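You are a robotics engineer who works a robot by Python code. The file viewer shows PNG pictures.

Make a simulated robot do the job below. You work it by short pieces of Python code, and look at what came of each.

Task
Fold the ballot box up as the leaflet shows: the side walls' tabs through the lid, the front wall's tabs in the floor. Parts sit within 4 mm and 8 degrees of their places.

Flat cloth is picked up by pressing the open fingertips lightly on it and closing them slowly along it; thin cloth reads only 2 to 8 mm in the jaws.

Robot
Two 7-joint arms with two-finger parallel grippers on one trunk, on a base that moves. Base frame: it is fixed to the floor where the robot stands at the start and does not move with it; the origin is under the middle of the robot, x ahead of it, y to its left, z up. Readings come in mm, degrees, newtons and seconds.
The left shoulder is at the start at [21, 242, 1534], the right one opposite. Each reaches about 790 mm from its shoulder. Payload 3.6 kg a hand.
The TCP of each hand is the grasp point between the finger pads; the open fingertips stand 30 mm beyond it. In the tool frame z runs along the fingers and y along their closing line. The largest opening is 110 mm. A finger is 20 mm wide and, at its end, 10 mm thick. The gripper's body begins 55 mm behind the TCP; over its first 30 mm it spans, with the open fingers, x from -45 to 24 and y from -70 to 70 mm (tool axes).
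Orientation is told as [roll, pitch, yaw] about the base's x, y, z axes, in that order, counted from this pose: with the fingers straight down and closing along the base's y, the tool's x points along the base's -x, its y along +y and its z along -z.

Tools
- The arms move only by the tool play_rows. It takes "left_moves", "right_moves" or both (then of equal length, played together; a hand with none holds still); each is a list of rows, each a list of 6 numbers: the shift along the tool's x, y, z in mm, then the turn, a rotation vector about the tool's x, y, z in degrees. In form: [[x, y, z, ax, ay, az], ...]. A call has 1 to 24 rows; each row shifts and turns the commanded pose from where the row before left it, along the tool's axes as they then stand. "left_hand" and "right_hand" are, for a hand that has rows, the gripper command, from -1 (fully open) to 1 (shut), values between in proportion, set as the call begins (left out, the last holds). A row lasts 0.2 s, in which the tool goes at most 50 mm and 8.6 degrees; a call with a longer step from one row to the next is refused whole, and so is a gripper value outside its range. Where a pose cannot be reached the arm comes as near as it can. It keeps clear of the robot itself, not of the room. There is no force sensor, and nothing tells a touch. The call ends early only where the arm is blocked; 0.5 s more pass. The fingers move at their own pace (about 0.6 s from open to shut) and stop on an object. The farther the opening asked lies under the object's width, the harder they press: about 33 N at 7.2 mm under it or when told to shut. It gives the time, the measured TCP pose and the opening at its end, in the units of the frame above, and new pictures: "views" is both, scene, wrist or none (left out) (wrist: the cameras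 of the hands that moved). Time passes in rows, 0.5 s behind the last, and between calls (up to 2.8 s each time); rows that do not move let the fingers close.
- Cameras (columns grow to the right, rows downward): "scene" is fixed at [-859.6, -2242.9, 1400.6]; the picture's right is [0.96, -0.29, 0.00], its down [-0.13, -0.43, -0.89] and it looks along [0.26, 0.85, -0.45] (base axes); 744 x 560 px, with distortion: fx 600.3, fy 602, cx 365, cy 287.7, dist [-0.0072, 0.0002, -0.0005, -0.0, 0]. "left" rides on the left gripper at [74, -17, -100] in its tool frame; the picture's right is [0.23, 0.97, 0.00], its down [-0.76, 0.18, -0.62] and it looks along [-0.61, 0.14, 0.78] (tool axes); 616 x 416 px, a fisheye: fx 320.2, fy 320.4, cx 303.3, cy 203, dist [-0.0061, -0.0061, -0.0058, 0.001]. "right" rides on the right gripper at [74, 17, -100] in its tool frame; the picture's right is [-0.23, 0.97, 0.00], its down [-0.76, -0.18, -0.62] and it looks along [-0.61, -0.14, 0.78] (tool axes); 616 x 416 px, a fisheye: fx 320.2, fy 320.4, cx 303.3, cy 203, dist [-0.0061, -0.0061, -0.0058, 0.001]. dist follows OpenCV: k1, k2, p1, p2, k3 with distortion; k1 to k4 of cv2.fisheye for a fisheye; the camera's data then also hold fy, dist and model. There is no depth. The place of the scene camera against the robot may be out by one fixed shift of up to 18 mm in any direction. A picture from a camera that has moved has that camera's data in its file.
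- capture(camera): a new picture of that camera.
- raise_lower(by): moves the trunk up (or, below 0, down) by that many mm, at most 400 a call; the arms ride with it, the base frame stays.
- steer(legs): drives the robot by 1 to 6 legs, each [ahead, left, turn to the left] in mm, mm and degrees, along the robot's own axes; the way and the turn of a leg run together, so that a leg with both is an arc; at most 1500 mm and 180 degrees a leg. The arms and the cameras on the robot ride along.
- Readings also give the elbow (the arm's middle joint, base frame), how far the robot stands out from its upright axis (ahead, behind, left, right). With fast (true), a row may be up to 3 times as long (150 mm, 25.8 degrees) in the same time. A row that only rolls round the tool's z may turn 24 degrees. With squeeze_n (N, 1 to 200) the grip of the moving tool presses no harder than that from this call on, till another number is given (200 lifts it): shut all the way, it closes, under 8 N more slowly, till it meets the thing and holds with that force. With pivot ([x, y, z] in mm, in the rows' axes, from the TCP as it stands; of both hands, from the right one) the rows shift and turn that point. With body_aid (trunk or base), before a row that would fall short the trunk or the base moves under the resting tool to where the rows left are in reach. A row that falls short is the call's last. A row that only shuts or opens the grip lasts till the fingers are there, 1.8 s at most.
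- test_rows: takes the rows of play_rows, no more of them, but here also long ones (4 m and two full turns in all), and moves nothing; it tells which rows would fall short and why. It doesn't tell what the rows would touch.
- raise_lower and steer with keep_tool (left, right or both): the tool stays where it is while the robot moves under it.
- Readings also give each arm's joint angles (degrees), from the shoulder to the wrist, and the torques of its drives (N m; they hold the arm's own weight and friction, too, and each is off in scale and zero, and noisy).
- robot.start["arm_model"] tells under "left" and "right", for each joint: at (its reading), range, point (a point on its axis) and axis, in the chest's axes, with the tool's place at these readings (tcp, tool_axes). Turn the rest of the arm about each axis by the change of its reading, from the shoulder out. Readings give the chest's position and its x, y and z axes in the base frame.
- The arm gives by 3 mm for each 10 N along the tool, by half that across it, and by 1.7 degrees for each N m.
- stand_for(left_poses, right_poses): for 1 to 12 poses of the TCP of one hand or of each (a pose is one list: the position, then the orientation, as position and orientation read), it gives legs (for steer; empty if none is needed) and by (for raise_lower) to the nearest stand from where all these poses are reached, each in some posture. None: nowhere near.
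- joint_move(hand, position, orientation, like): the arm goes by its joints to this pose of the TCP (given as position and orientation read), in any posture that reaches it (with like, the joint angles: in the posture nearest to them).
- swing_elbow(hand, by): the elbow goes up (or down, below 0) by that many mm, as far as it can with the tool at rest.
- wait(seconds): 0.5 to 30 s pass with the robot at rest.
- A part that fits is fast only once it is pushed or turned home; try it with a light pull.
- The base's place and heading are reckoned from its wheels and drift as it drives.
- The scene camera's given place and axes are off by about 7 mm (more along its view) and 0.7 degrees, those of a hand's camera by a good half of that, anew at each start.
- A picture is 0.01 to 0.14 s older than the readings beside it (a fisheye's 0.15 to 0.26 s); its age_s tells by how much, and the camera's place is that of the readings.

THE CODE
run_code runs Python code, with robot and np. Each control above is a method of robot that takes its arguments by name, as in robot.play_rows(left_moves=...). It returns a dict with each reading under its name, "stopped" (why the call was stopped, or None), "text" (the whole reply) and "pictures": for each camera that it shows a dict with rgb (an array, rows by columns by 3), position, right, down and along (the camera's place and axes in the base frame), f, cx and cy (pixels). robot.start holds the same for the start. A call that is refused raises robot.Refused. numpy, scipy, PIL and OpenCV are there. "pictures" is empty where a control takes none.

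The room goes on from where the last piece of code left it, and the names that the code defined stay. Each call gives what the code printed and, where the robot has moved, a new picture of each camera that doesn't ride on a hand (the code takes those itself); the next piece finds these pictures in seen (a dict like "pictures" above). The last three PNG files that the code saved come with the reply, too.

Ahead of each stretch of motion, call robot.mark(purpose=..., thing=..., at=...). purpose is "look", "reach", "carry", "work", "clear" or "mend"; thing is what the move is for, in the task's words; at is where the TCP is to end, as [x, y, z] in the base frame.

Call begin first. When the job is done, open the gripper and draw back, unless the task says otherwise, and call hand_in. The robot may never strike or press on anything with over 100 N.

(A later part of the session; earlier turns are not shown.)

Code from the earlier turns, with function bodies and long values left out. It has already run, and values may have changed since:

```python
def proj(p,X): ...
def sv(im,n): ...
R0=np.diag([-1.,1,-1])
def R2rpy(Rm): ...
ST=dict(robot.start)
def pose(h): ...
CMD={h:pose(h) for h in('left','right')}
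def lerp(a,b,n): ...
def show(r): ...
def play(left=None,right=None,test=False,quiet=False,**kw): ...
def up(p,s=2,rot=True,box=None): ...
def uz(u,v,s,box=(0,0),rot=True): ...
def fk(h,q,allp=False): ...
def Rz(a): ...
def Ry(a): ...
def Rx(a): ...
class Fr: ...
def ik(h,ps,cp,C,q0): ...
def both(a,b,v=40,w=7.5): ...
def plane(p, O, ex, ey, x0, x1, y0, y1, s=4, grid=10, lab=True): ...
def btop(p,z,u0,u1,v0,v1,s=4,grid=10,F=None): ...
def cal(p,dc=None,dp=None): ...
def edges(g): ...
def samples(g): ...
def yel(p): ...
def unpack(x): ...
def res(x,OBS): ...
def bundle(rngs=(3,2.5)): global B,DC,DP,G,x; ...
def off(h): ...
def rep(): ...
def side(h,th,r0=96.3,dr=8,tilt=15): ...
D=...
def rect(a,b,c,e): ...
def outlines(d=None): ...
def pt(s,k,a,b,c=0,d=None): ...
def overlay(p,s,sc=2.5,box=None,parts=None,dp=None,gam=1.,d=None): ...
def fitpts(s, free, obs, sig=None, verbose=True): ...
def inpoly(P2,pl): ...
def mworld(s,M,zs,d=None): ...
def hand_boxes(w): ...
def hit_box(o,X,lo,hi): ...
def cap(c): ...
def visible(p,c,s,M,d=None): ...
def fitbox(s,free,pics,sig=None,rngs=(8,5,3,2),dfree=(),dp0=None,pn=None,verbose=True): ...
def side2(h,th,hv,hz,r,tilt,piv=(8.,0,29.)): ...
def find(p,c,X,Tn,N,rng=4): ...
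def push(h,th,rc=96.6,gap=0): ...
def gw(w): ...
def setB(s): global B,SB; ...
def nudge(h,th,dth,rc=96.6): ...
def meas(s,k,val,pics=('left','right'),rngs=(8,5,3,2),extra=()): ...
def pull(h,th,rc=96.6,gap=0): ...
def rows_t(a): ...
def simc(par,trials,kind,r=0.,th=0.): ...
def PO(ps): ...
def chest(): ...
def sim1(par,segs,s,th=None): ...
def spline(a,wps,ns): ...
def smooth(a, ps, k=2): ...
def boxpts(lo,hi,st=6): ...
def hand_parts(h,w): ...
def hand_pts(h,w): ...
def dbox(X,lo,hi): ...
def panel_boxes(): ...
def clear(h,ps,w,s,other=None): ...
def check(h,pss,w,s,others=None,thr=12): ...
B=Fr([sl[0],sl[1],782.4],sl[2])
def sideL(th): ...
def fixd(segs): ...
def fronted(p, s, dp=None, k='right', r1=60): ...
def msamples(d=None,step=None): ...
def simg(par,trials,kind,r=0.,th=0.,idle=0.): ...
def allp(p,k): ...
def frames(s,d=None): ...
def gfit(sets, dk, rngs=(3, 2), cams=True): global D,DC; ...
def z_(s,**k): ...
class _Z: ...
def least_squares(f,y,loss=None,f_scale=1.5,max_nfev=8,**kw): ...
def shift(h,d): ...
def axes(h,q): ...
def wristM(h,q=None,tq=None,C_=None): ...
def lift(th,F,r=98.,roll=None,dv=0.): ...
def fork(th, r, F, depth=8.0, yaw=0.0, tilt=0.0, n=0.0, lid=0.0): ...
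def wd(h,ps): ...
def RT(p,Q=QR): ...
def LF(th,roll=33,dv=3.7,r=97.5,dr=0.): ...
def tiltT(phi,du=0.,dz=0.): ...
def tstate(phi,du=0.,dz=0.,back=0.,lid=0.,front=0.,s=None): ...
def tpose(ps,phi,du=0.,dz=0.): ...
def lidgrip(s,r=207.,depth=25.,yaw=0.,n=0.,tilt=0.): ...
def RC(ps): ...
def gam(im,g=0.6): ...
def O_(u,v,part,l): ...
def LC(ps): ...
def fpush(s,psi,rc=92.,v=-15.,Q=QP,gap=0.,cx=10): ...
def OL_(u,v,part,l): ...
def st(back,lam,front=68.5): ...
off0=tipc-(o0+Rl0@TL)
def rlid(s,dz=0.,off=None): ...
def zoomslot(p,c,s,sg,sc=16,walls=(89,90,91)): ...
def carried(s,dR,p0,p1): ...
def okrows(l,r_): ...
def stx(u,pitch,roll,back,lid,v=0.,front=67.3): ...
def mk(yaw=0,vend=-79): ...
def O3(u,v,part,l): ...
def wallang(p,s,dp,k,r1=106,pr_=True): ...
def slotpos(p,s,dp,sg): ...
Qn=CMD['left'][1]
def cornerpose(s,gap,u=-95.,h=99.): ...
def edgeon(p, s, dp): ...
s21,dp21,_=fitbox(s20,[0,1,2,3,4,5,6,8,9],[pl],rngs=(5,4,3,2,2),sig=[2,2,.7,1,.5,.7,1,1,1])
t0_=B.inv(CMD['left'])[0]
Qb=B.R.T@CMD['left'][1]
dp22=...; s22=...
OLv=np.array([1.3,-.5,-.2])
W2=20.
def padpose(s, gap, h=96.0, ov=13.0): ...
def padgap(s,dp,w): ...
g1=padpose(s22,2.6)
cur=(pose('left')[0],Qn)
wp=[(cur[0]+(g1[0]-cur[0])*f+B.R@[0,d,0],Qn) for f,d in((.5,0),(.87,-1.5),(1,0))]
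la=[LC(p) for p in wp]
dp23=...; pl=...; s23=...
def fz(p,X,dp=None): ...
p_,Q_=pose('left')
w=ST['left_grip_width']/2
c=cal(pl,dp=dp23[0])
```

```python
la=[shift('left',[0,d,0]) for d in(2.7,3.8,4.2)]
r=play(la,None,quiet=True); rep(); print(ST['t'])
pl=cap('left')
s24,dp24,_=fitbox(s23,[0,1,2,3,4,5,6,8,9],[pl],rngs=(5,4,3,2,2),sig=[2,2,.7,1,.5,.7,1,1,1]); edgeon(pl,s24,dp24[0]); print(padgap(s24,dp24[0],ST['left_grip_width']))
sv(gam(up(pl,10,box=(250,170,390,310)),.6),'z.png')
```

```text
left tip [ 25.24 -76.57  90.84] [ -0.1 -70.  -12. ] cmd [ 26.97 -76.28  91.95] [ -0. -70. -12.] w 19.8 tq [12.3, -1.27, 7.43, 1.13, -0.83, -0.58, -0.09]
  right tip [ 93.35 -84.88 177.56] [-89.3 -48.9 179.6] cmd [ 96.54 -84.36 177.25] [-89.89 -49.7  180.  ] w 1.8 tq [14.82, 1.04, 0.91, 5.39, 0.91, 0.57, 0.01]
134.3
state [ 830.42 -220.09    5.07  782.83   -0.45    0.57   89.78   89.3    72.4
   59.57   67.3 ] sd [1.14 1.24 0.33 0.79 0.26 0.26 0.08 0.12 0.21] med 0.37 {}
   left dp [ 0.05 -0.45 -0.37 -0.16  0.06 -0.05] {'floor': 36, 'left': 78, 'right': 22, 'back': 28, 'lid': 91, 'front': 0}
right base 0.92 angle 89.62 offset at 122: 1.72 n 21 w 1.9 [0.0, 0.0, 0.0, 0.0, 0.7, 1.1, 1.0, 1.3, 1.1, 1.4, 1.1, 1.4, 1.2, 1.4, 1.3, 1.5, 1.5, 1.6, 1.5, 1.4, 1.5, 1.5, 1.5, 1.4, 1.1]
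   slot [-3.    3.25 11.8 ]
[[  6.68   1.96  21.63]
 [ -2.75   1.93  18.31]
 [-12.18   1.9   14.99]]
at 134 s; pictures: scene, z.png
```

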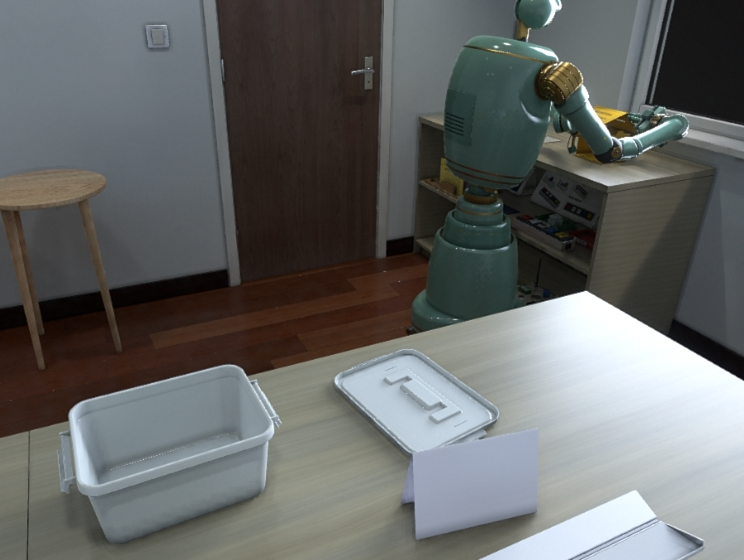

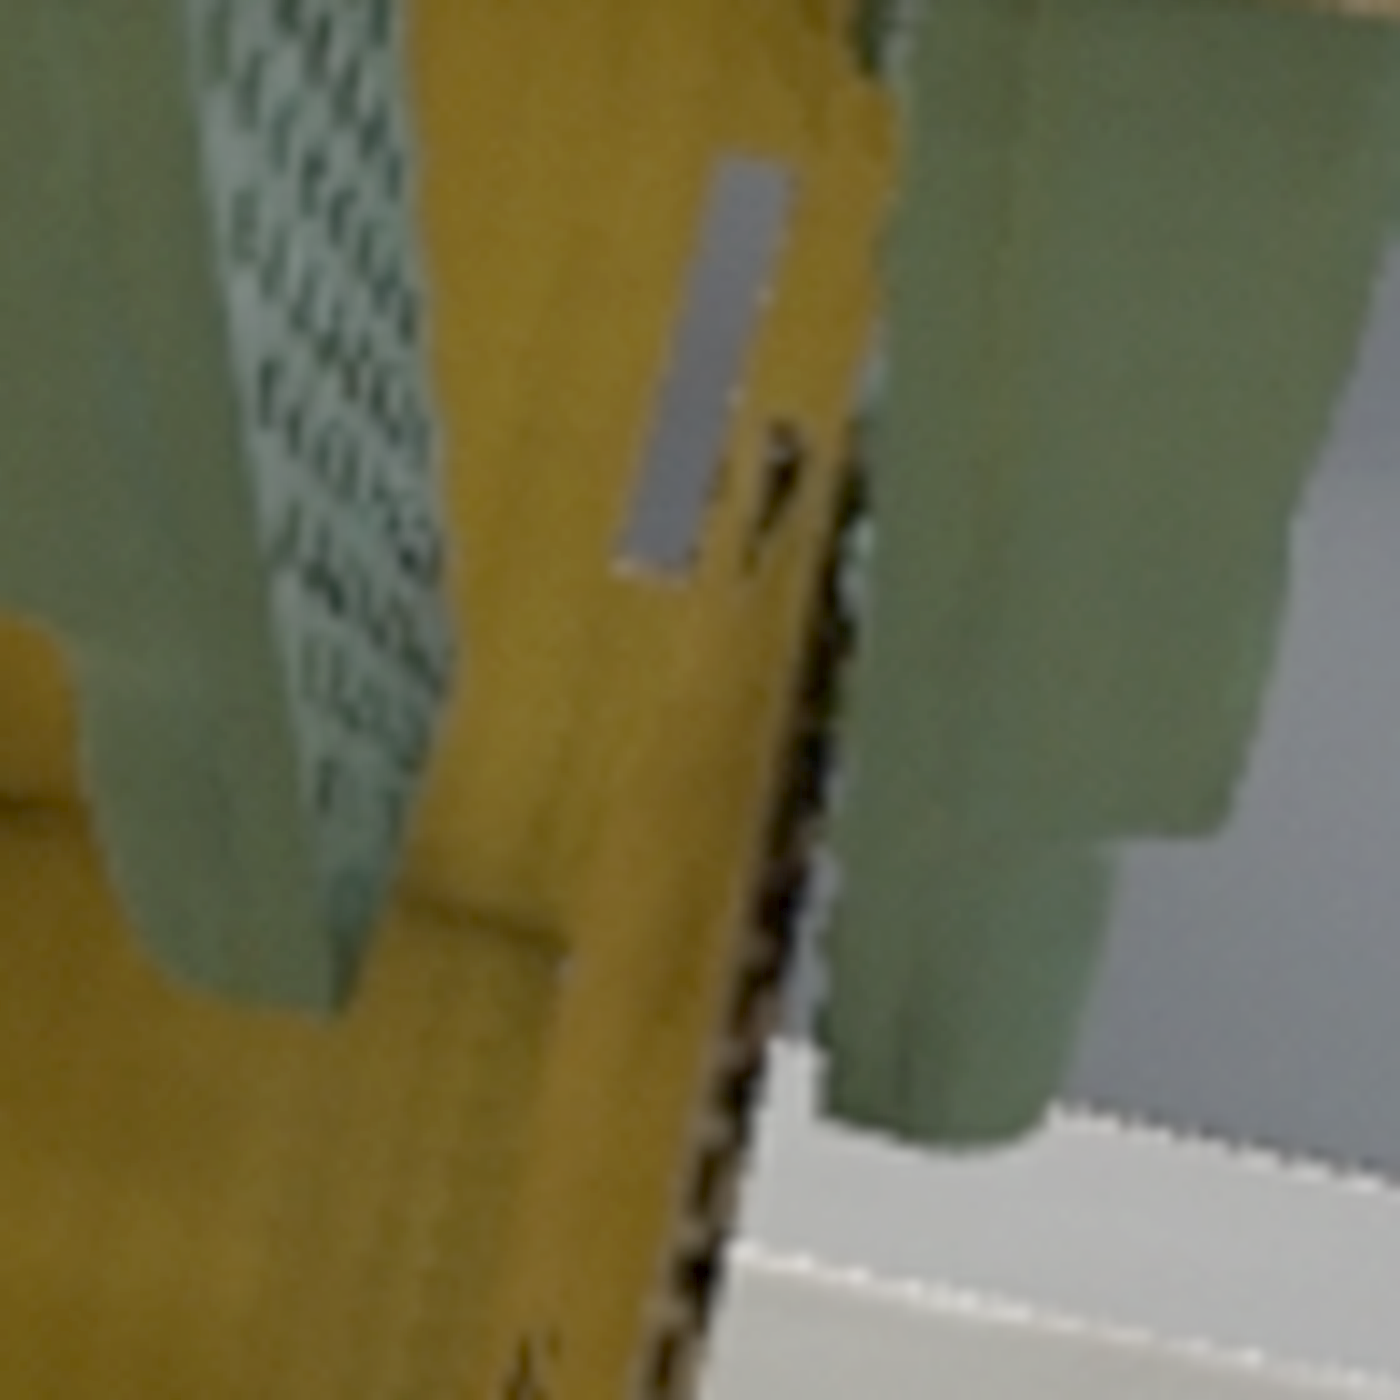

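```python
def refix(p,s,pn=(3,3,3,.15,.15,.15)):
    t,dp,_=fitbox2(s,[6],[p],rngs=(6,4,3,2,2),sig=[.01],pn=np.array(pn),parts=['floor','left','back','lid'],verbose=True); return dp[0]
d24=refix(pl,s23); edgeon(pl,s23,d24); print(padgap(s23,d24,19.8))
d24=refix(pl,s23,(3,3,3,.5,.5,.5)); edgeon(pl,s23,d24); print(padgap(s23,d24,19.8))
```

```text
state [ 830.55 -221.53    5.23  782.46   -0.6     0.59   89.7    89.3    72.19
   59.56   67.3 ] sd [0.01] med 0.4 {}
   left dp [ 0.29 -1.33 -1.03 -0.12  0.03 -0.1 ] {'floor': 37, 'left': 78, 'right': 0, 'back': 28, 'lid': 90, 'front': 0}
right base -0.0 angle 89.42 offset at 122: 1.24 n 22 w 1.95 [0.0, 0.0, 0.0, -1.7, -0.1, 0.3, 0.2, 0.5, 0.3, 0.5, 0.4, 0.5, 0.5, 0.6, 0.6, 0.7, 0.8, 0.9, 0.9, 0.8, 1.0, 0.9, 0.9, 0.8, 0.5]
   slot [-3.    3.25 11.85]
[[  6.11   1.36  21.65]
 [ -3.32   1.36  18.33]
 [-12.75   1.36  15.  ]]
state [ 830.55 -221.53    5.23  782.46   -0.6     0.59   89.7    89.3    72.19
   59.56   67.3 ] sd [0.01] med 0.38 {}
   left dp [ 0.24 -1.32 -0.95 -0.15  0.05 -0.11] {'floor': 37, 'left': 78, 'right': 0, 'back': 28, 'lid': 90, 'front': 0}
right base 0.04 angle 89.45 offset at 122: 1.22 n 21 w 1.95 [0.0, 0.0, 0.0, 0.0, -0.1, 0.4, 0.2, 0.5, 0.3, 0.5, 0.4, 0.6, 0.5, 0.7, 0.6, 0.8, 0.8, 0.9, 0.9, 0.8, 1.0, 0.9, 0.9, 0.8, 0.5]
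   slot [-3.    3.25 11.85]
[[  6.17   1.36  21.73]
 [ -3.26   1.36  18.41]
 [-12.7    1.35  15.08]]
at 134 s; pictures: none, as the robot has not moved
```

```python
r=play([shift('left',[0,0.9,0])]*2,None,quiet=True); rep(); print(ST['t'])
pl=cap('left')
d25=refix(pl,s23,(3,3,3,.3,.3,.3)); edgeon(pl,s23,d25); print(padgap(s23,d25,19.8))
sv(gam(up(pl,10,box=(250,170,390,310)),.6),'z.png')
```

```text
left tip [ 27.6  -76.11  90.74] [ -0.1 -70.  -12. ] cmd [ 26.97 -75.38  91.95] [ -0. -70. -12.] w 19.8 tq [12.08, -1.16, 6.88, 1.46, -0.95, -0.48, -0.05]
  right tip [ 93.35 -84.88 177.56] [-89.3 -48.9 179.6] cmd [ 96.54 -84.36 177.25] [-89.89 -49.7  180.  ] w 1.8 tq [14.79, 1.3, 0.86, 5.4, 0.83, 0.53, 0.03]
134.8
state [ 830.55 -221.53    5.23  782.46   -0.6     0.59   89.7    89.3    72.19
   59.56   67.3 ] sd [0.01] med 0.36 {}
   left dp [ 1.13 -1.56 -0.03 -0.08  0.06 -0.16] {'floor': 36, 'left': 79, 'right': 0, 'back': 30, 'lid': 86, 'front': 0}
right base -0.03 angle 89.42 offset at 122: 1.2 n 21 w 1.95 [0.0, 0.0, 0.0, 0.0, -0.1, 0.3, 0.2, 0.4, 0.3, 0.5, 0.3, 0.5, 0.5, 0.6, 0.6, 0.7, 0.8, 0.8, 0.9, 0.7, 0.9, 0.8, 0.9, 0.6, 0.4]
   slot [-2.95  3.3  11.95]
[[  8.01   0.57  19.08]
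 [ -1.43   0.56  15.75]
 [-10.86   0.56  12.43]]
at 135 s; pictures: scene, z.png
```

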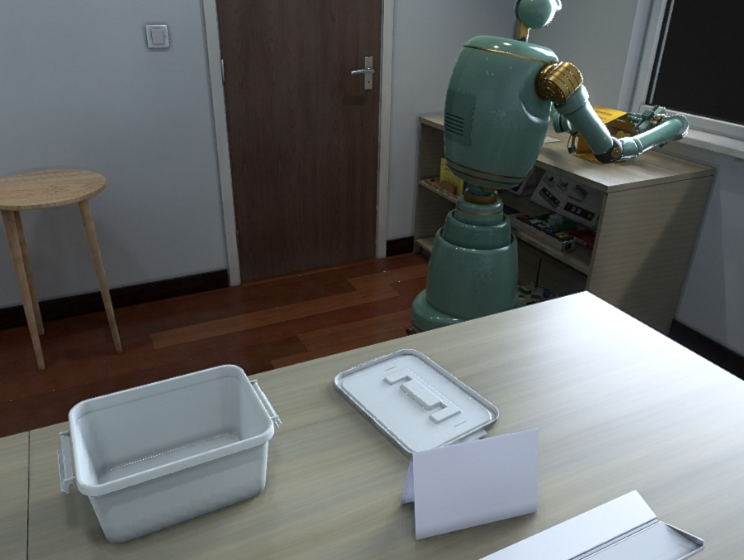

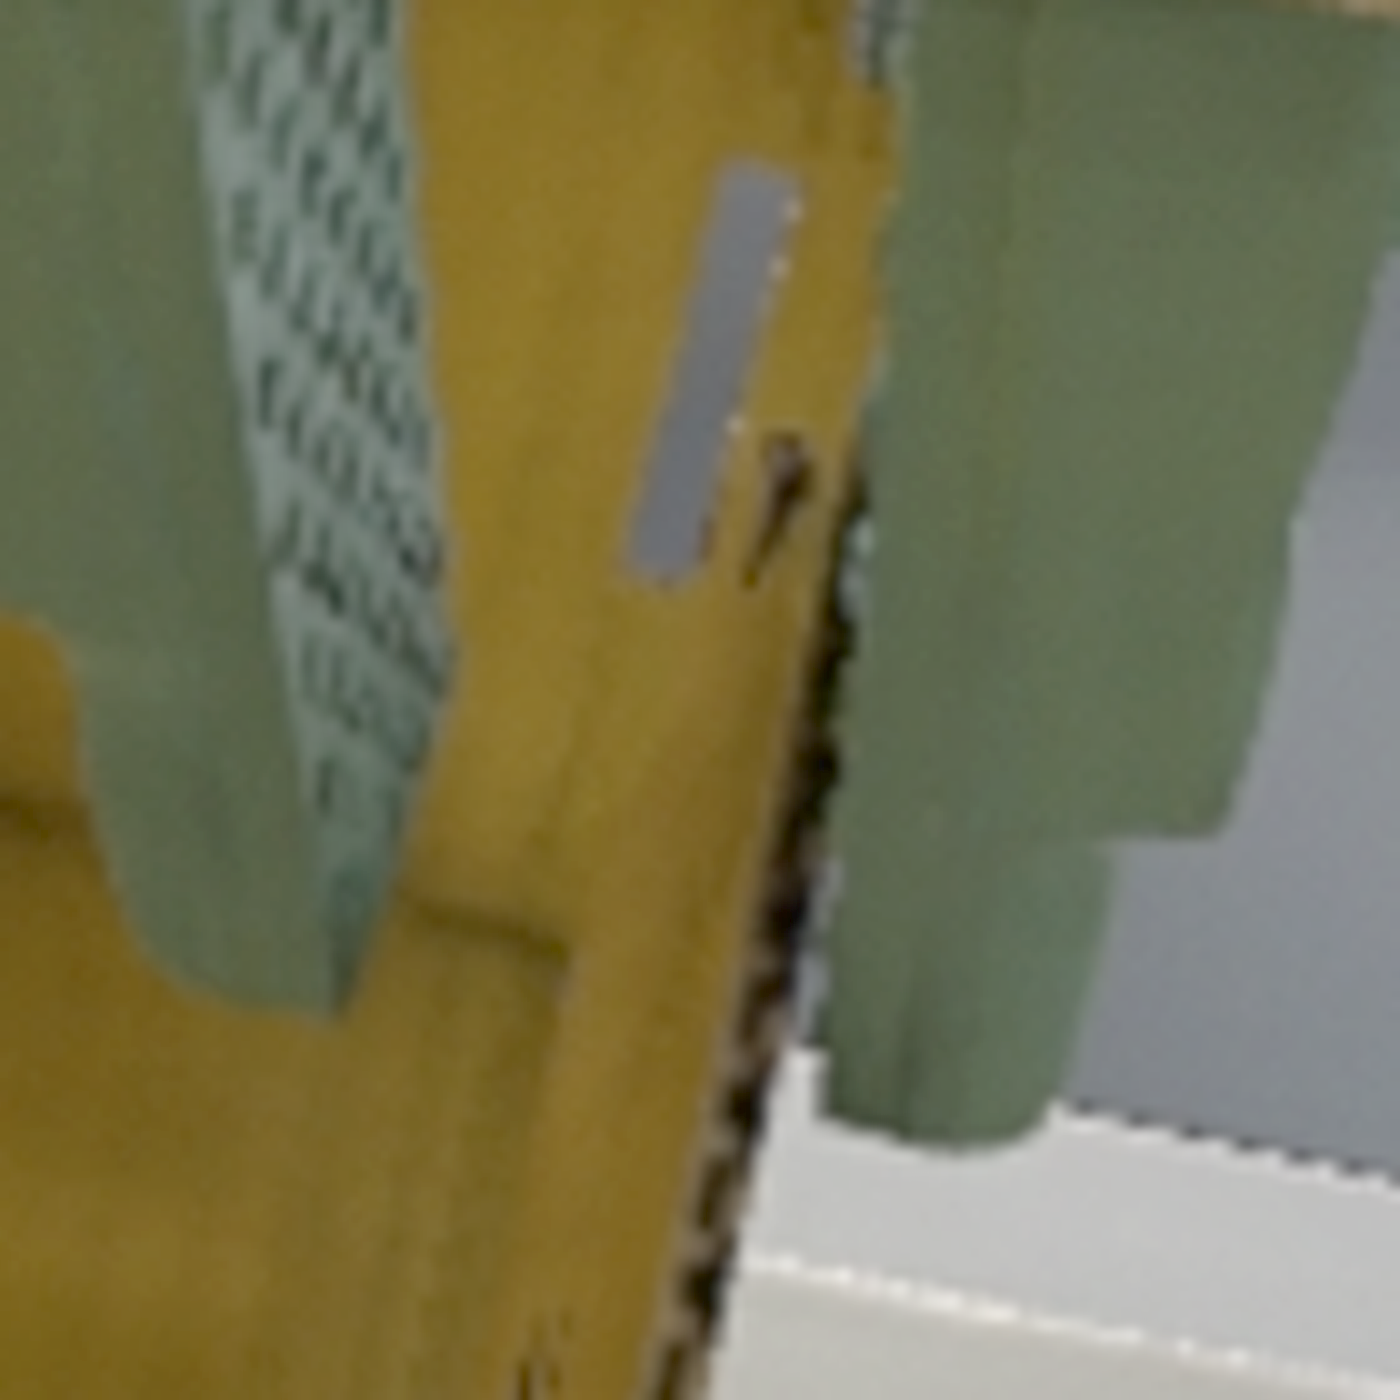

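```python
r=play([shift('left',[0,1.3,0])]*2,None,quiet=True); rep(); print(ST['t'])
pl=cap('left')
d26=refix(pl,s23,(3,3,3,.3,.3,.3)); edgeon(pl,s23,d26); print(padgap(s23,d26,19.8))
sv(gam(up(pl,10,box=(250,170,390,310)),.6),'z.png')
```

```text
left tip [ 27.8  -75.03  91.69] [ -0.1 -69.9 -12. ] cmd [ 26.97 -74.08  91.95] [ -0. -70. -12.] w 19.8 tq [12.85, -1.34, 7.26, 1.27, -0.9, -0.56, -0.09]
  right tip [ 93.35 -84.88 177.56] [-89.3 -48.9 179.6] cmd [ 96.54 -84.36 177.25] [-89.89 -49.7  180.  ] w 1.8 tq [14.59, 1.01, 0.99, 5.14, 0.95, 0.56, -0.03]
135.3
state [ 830.55 -221.53    5.23  782.46   -0.6     0.59   89.7    89.3    72.19
   59.56   67.3 ] sd [0.01] med 0.37 {}
   left dp [-0.43 -0.36  0.28 -0.11  0.09 -0.07] {'floor': 38, 'left': 80, 'right': 0, 'back': 30, 'lid': 85, 'front': 0}
right base 0.24 angle 90.68 offset at 122: -1.21 n 21 w 1.9 [0.0, 0.0, 0.0, 0.0, -0.4, -0.1, -0.2, -0.0, -0.3, -0.2, -0.4, -0.3, -0.4, -0.4, -0.5, -0.4, -0.4, -0.5, -0.5, -0.8, -0.7, -0.8, -1.0, -1.4, -1.7]
   slot [-3.    3.35 10.05]
[[  8.62  -1.56  21.12]
 [ -0.81  -1.56  17.78]
 [-10.23  -1.57  14.44]]
at 135 s; pictures: scene, z.png
```

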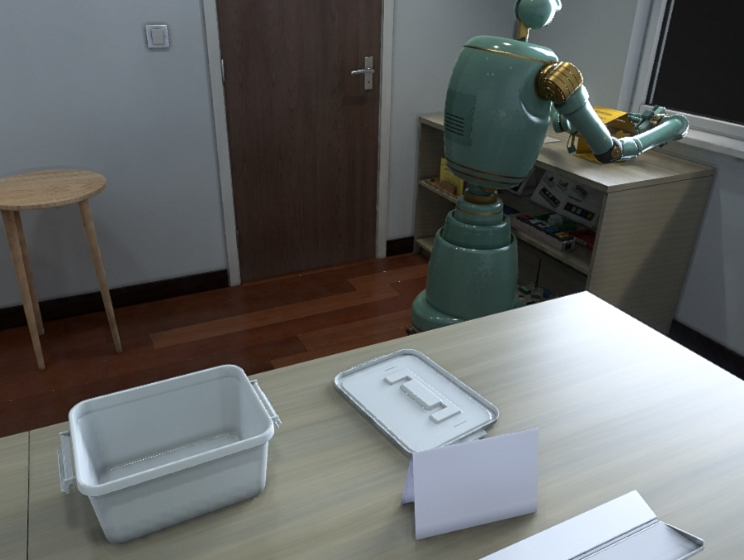

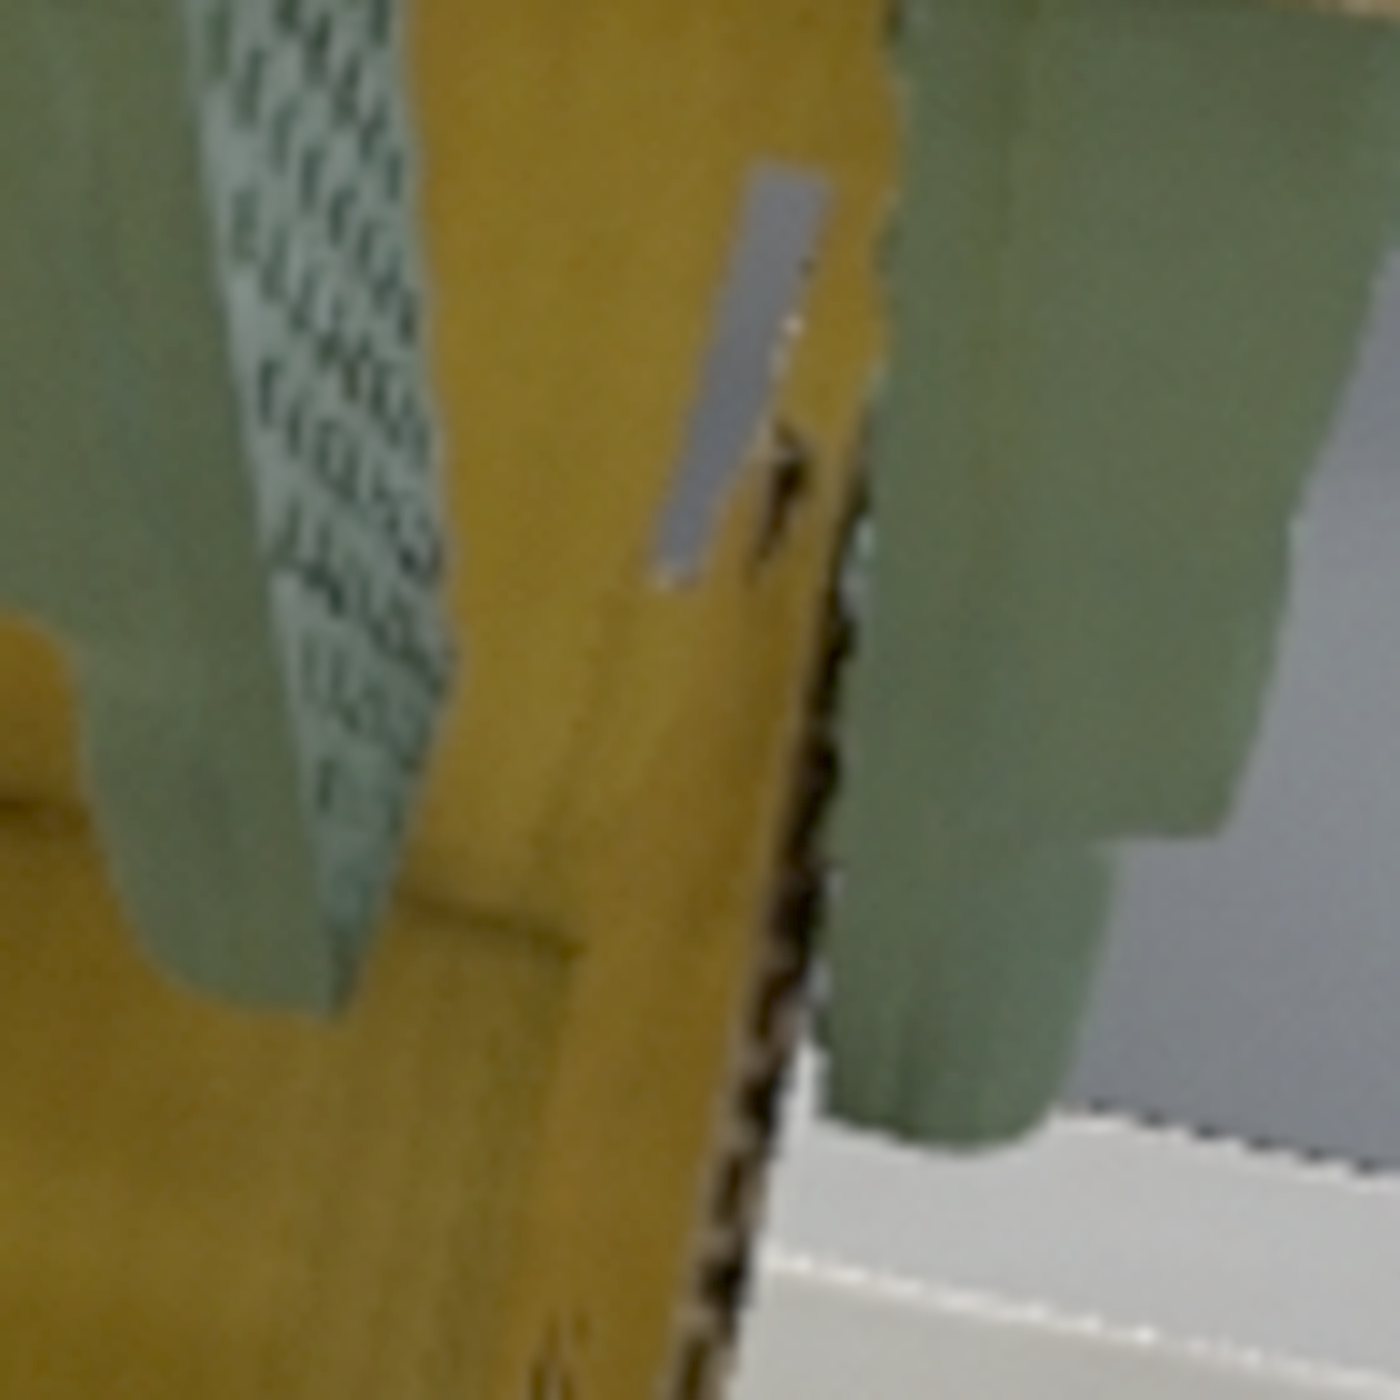

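```python
t0_=B.inv(CMD['left'])[0]
la=[B.tip(t0_+d,Qb) for d in([-2,-1.5,0],[-14,-1,0],[-34,-1,0],[-50,-2,-1])]
if okrows(la,None):
    robot.mark(purpose='clear',thing='right side wall',at=la[-1][0].round().tolist())
    r=play(la,None,quiet=True,left_hand=gw(44)); rep(); print(ST['t'])
    pl=cap('left')
    s27,dp27,_=fitbox(s22,[0,1,2,3,4,5,6,8,9],[pl],rngs=(5,4,3,2,2),sig=[2,2,.7,1,.5,.7,1,1,1]); edgeon(pl,s27,dp27[0]); wallang(pl,s27,dp27[0],'left'); print(slotpos(pl,s27,dp27[0],1))
    d=refix(pl,s22,(3,3,3,.3,.3,.3)); edgeon(pl,s22,d)
    sv(overlay(pl,s27,3,dp=dp27[0],gam=.7),'l.png')
```

```text
every row is in reach
  left tip [-22.6  -77.09  90.49] [ -0.2 -69.9 -11.9] cmd [-23.03 -76.08  90.95] [  0. -70. -12.] w 44.0 tq [10.86, -2.71, 6.79, 1.86, -0.98, -0.62, -0.04]
  right tip [ 93.41 -84.88 177.66] [-89.3 -48.9 179.5] cmd [ 96.54 -84.36 177.25] [-89.89 -49.7  180.  ] w 1.8 tq [14.92, 1.58, 0.83, 5.39, 0.86, 0.56, 0.0]
136.5
state [ 830.78 -221.61    5.41  782.67   -0.47    0.36   89.63   89.3    72.17
   59.53   67.3 ] sd [1.13 1.27 0.32 0.81 0.25 0.25 0.07 0.16 0.21] med 0.33 {}
   left dp [ 0.07 -0.21 -0.29 -0.04  0.07 -0.06] {'floor': 67, 'left': 84, 'right': 0, 'back': 26, 'lid': 87, 'front': 16}
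right base -0.02 angle 90.52 offset at 122: -1.12 n 25 w 1.8 [-0.6, -0.2, -0.2, -0.2, -0.2, -0.1, -0.3, -0.1, -0.4, -0.2, -0.5, -0.3, -0.6, -0.3, -0.7, -0.5, -0.6, -0.6, -0.7, -0.8, -0.8, -0.9, -0.9, -1.1, -0.9]
   slot [-3.1   3.25 11.9 ]
left base 0.62 angle 89.86 offset at 122: 0.9 n 25 w 1.9 [0.7, 0.6, 0.7, 0.5, 0.7, 0.7, 0.8, 0.6, 0.9, 0.7, 0.8, 0.7, 0.9, 0.7, 0.7, 0.8, 0.8, 0.8, 0.8, 1.0, 0.7, 0.9, 0.7, 1.0, 0.8]
[-2.75  4.05 12.15]
state [ 830.96 -222.21    5.44  782.39   -0.41    0.38   89.8    89.3    72.31
   59.37   67.3 ] sd [0.01] med 0.4 {}
   left dp [ 0.56 -1.21 -0.71  0.04  0.06  0.05] {'floor': 66, 'left': 84, 'right': 0, 'back': 26, 'lid': 90, 'front': 0}
right base 0.05 angle 90.49 offset at 122: -0.98 n 25 w 1.8 [-0.5, -0.2, -0.1, -0.1, -0.1, -0.0, -0.2, -0.0, -0.3, -0.1, -0.4, -0.2, -0.5, -0.3, -0.6, -0.4, -0.5, -0.5, -0.6, -0.7, -0.7, -0.8, -0.7, -1.0, -0.8]
   slot [-3.05  3.25 11.95]
at 137 s; pictures: scene, l.png
```

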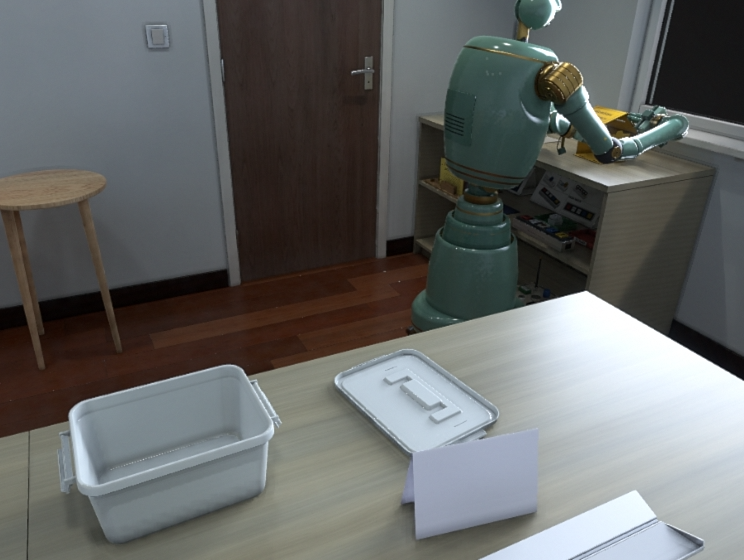

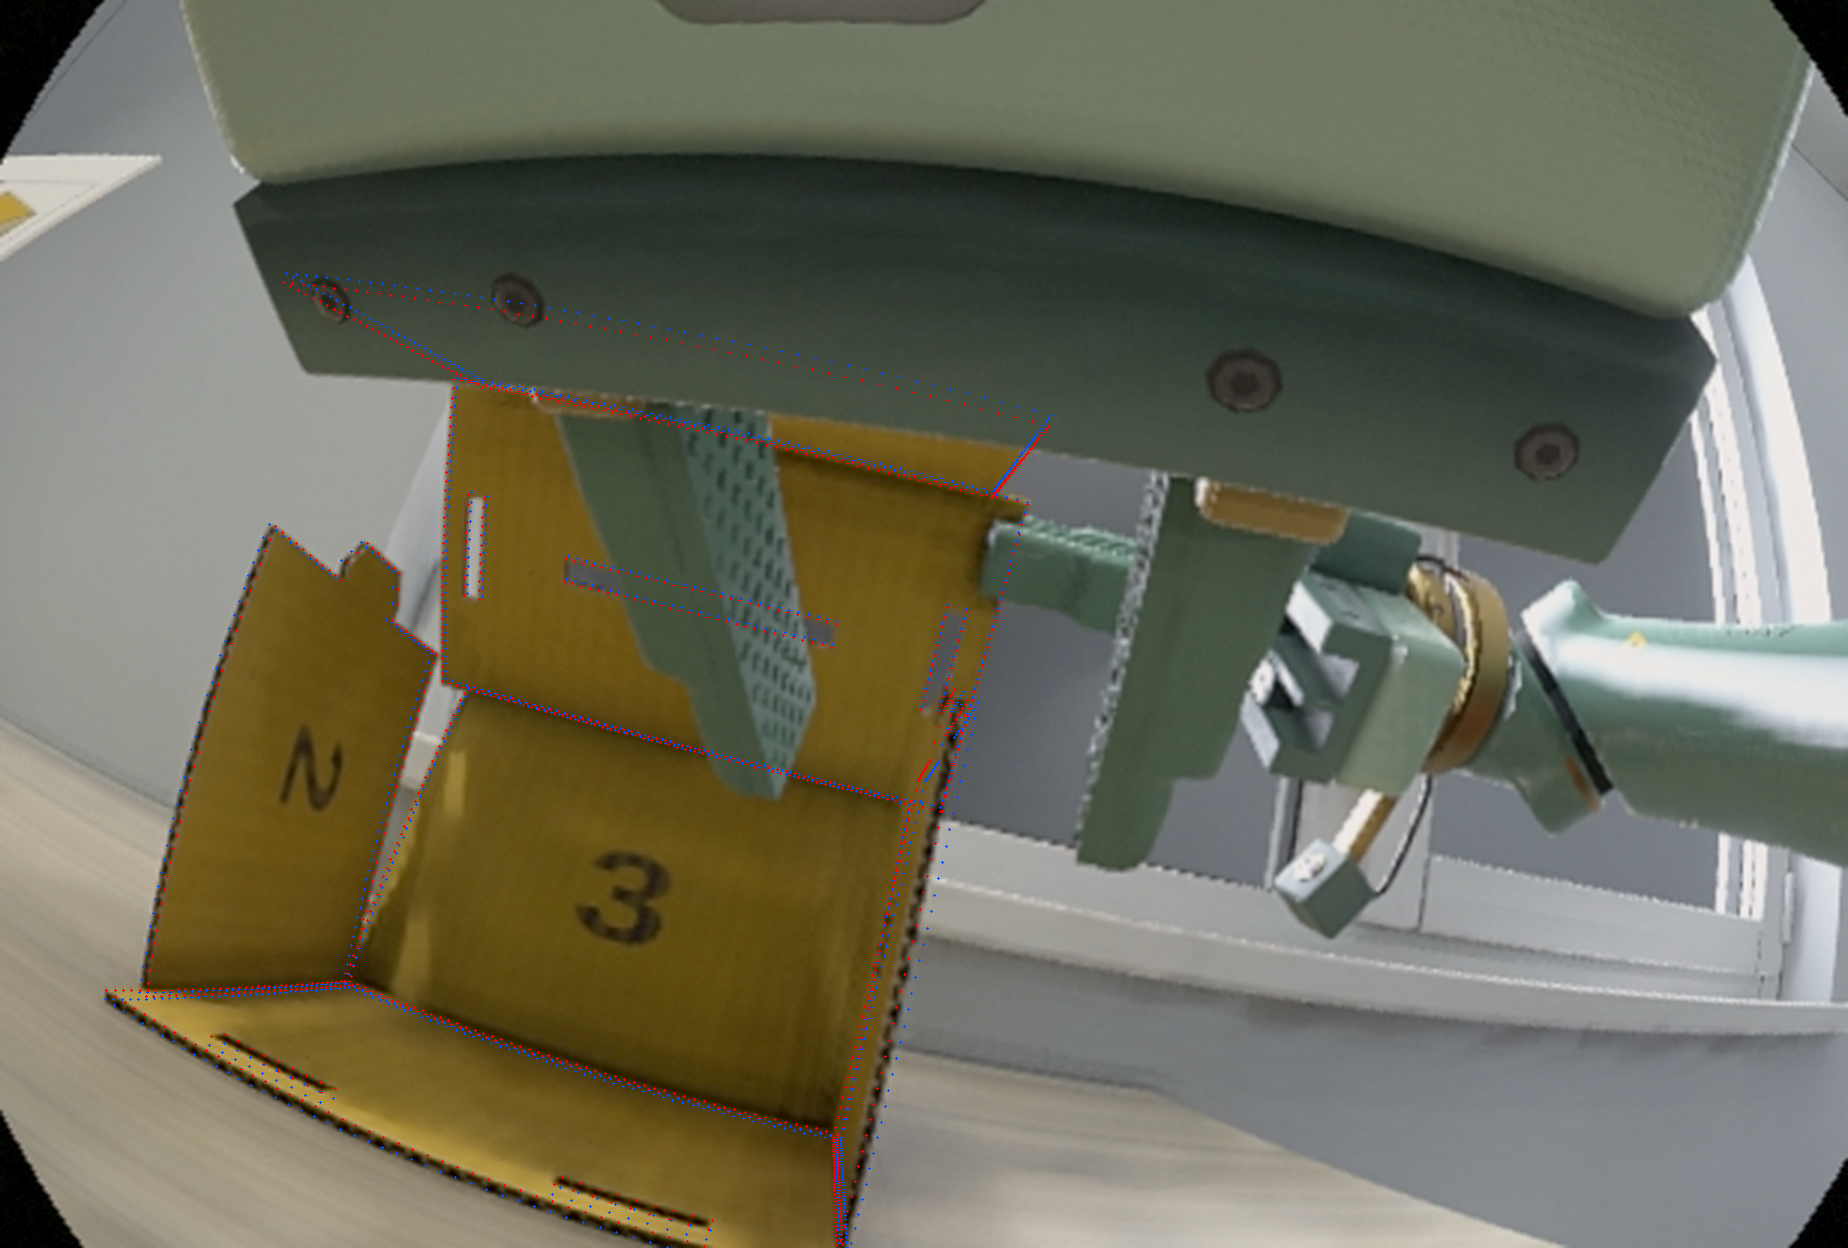

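```python
U0=121.7
off1=off0+B.R@[1.3,0,0]
K=[(72.4,59.0),(72.4,59.0),(72.6,59.2),(73.6,60.2),(75.8,62.1),(78.7,64.6),(81.8,67.3),(84.7,69.9),(87.1,72.1),(88.8,74),(89.6,75.6),(89.8,77.2),(89.8,78.8),(89.8,80)]
S8=np.array([stx(U0,0,0,b,l) for b,l in K]); ra=[rlid(s,dz=np.interp(180-b-l,[20,45],[1.3,.7]),off=off1+B.R@[np.interp(180-b-l,[20,48],[0,1.0]),0,0]) for s,(b,l) in zip(S8,K)]
print(B.inv(CMD['right'])[0].round(1),R2rpy(B.inv(CMD['right'])[1]),B.inv(ra[0])[0].round(1),R2rpy(B.inv(ra[0])[1]))
ra[0]=CMD['right']; ra[1]=lerp(CMD['right'],ra[2],2)[0]
LK=[(-26,-72,89,-67,-11),(-35,-60,82,-60,-9),(-47,-44,72,-53,-6.5),(-58,-27,61,-46,-4),(-67,-12,51,-39.5,-2),(-73,-3,44,-35,-.5),(-75,0,41,-33,0)]
lt=[B.tip(k[:3],Rz(k[4])@Ry(k[3])@R0) for k in LK]; lt+=[lt[-1]]*7
check('left',lt,0,S8,('right',ra,2),thr=22)
Q_=Ry(-33)@R0; sF=stx(U0,0,0,90,87.5); l2=[fpush(sF,p,88,0,Q_,cx=-10) for p in(64,80,93)]
print([B.inv(p)[0].round() for p in l2]); check('left',l2[-1:],0,np.r_[sF[:10],93],thr=30)
r2=[rlid(stx(U0,0,0,90,l),1.3,off1) for l in(84,87.5,91)]
okrows(lt+l2,ra+r2)
```

```text
[ 96.5 -84.4 177.2] [-89.89 -49.7  180.  ] [ 97.2 -84.4 177. ] [-89.89 -48.3  180.  ]
left 9 [-75.   0.  41.] {'front': (18.5, 'f-')}
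left 10 [-75.   0.  41.] {'front': (15.4, 'f+')}
left 11 [-75.   0.  41.] {'front': (15.9, 'f+')}
left 12 [-75.   0.  41.] {'front': (18.4, 'f-')}
left 13 [-75.   0.  41.] {'front': (21.0, 'f-')}
[array([-39.,   0.,  35.]), array([-16.,  -0.,  26.]), array([ 4.,  0., 24.])]
left 0 [ 4.  0. 24.] {'floor': (19.3, 'f+'), 'left': (26.8, 'body'), 'right': (25.8, 'body'), 'lid': (17.3, 'body'), 'front': (-0.0, 'f-'), 'shelf': (21.0, 'f+')}
every row is in reach
at 137 s; pictures: scene
```

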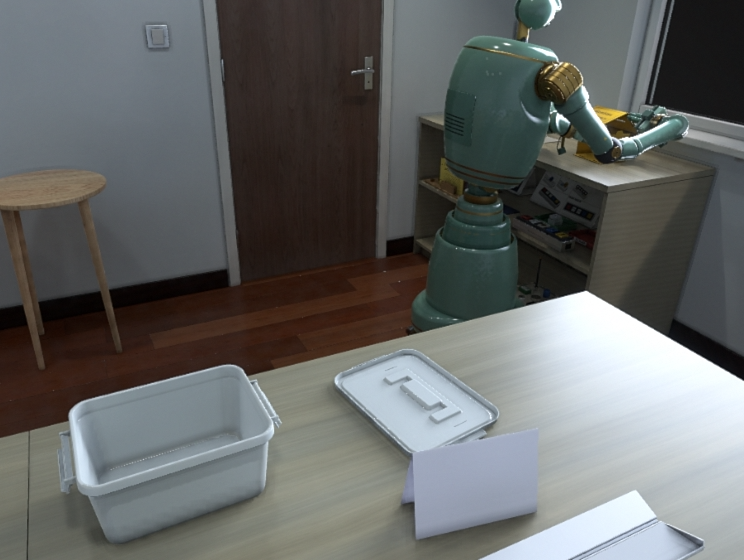

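```python
OLv=np.array([.5,0,-.8]); la=[LC(p) for p in lt]
if okrows(la,ra):
    robot.mark(purpose='work',thing='lid (over the side walls\' tabs)',at=ra[-1][0].round().tolist())
    r=play(la,ra,quiet=True,left_hand=1); rep(); print(ST['t'],wristM('right'))
    pl=cap('left'); pr=cap('right'); sX=S8[-1].copy(); sX[:2]=B.w([U0,-2,0])[:2]
    sv(overlay(pl,sX,2,gam=.8),'l.png'); sv(overlay(pr,sX,3,gam=.7),'r.png'); sv(gam(up(pr,9,box=(230,250,380,416)),.6),'z.png')
```

```text
every row is in reach
  left tip [-75.18   0.67  41.47] [  0.2 -33.1   0.1] cmd [-75.5   0.   41.8] [  0. -33.   0.] w 0.0 tq [11.03, -1.82, 6.73, 2.12, -0.5, -0.32, -0.08]
  right tip [ 32.3  -85.96 131.84] [-89.7  -9.2 179.5] cmd [ 31.96 -84.36 129.19] [-89.89  -9.9  180.  ] w 1.8 tq [12.21, 1.33, -0.06, 5.0, 0.87, 0.49, -0.08]
139.6 [ 0.84 -0.08  0.22]
at 140 s; pictures: scene, l.png, r.png, z.png
```

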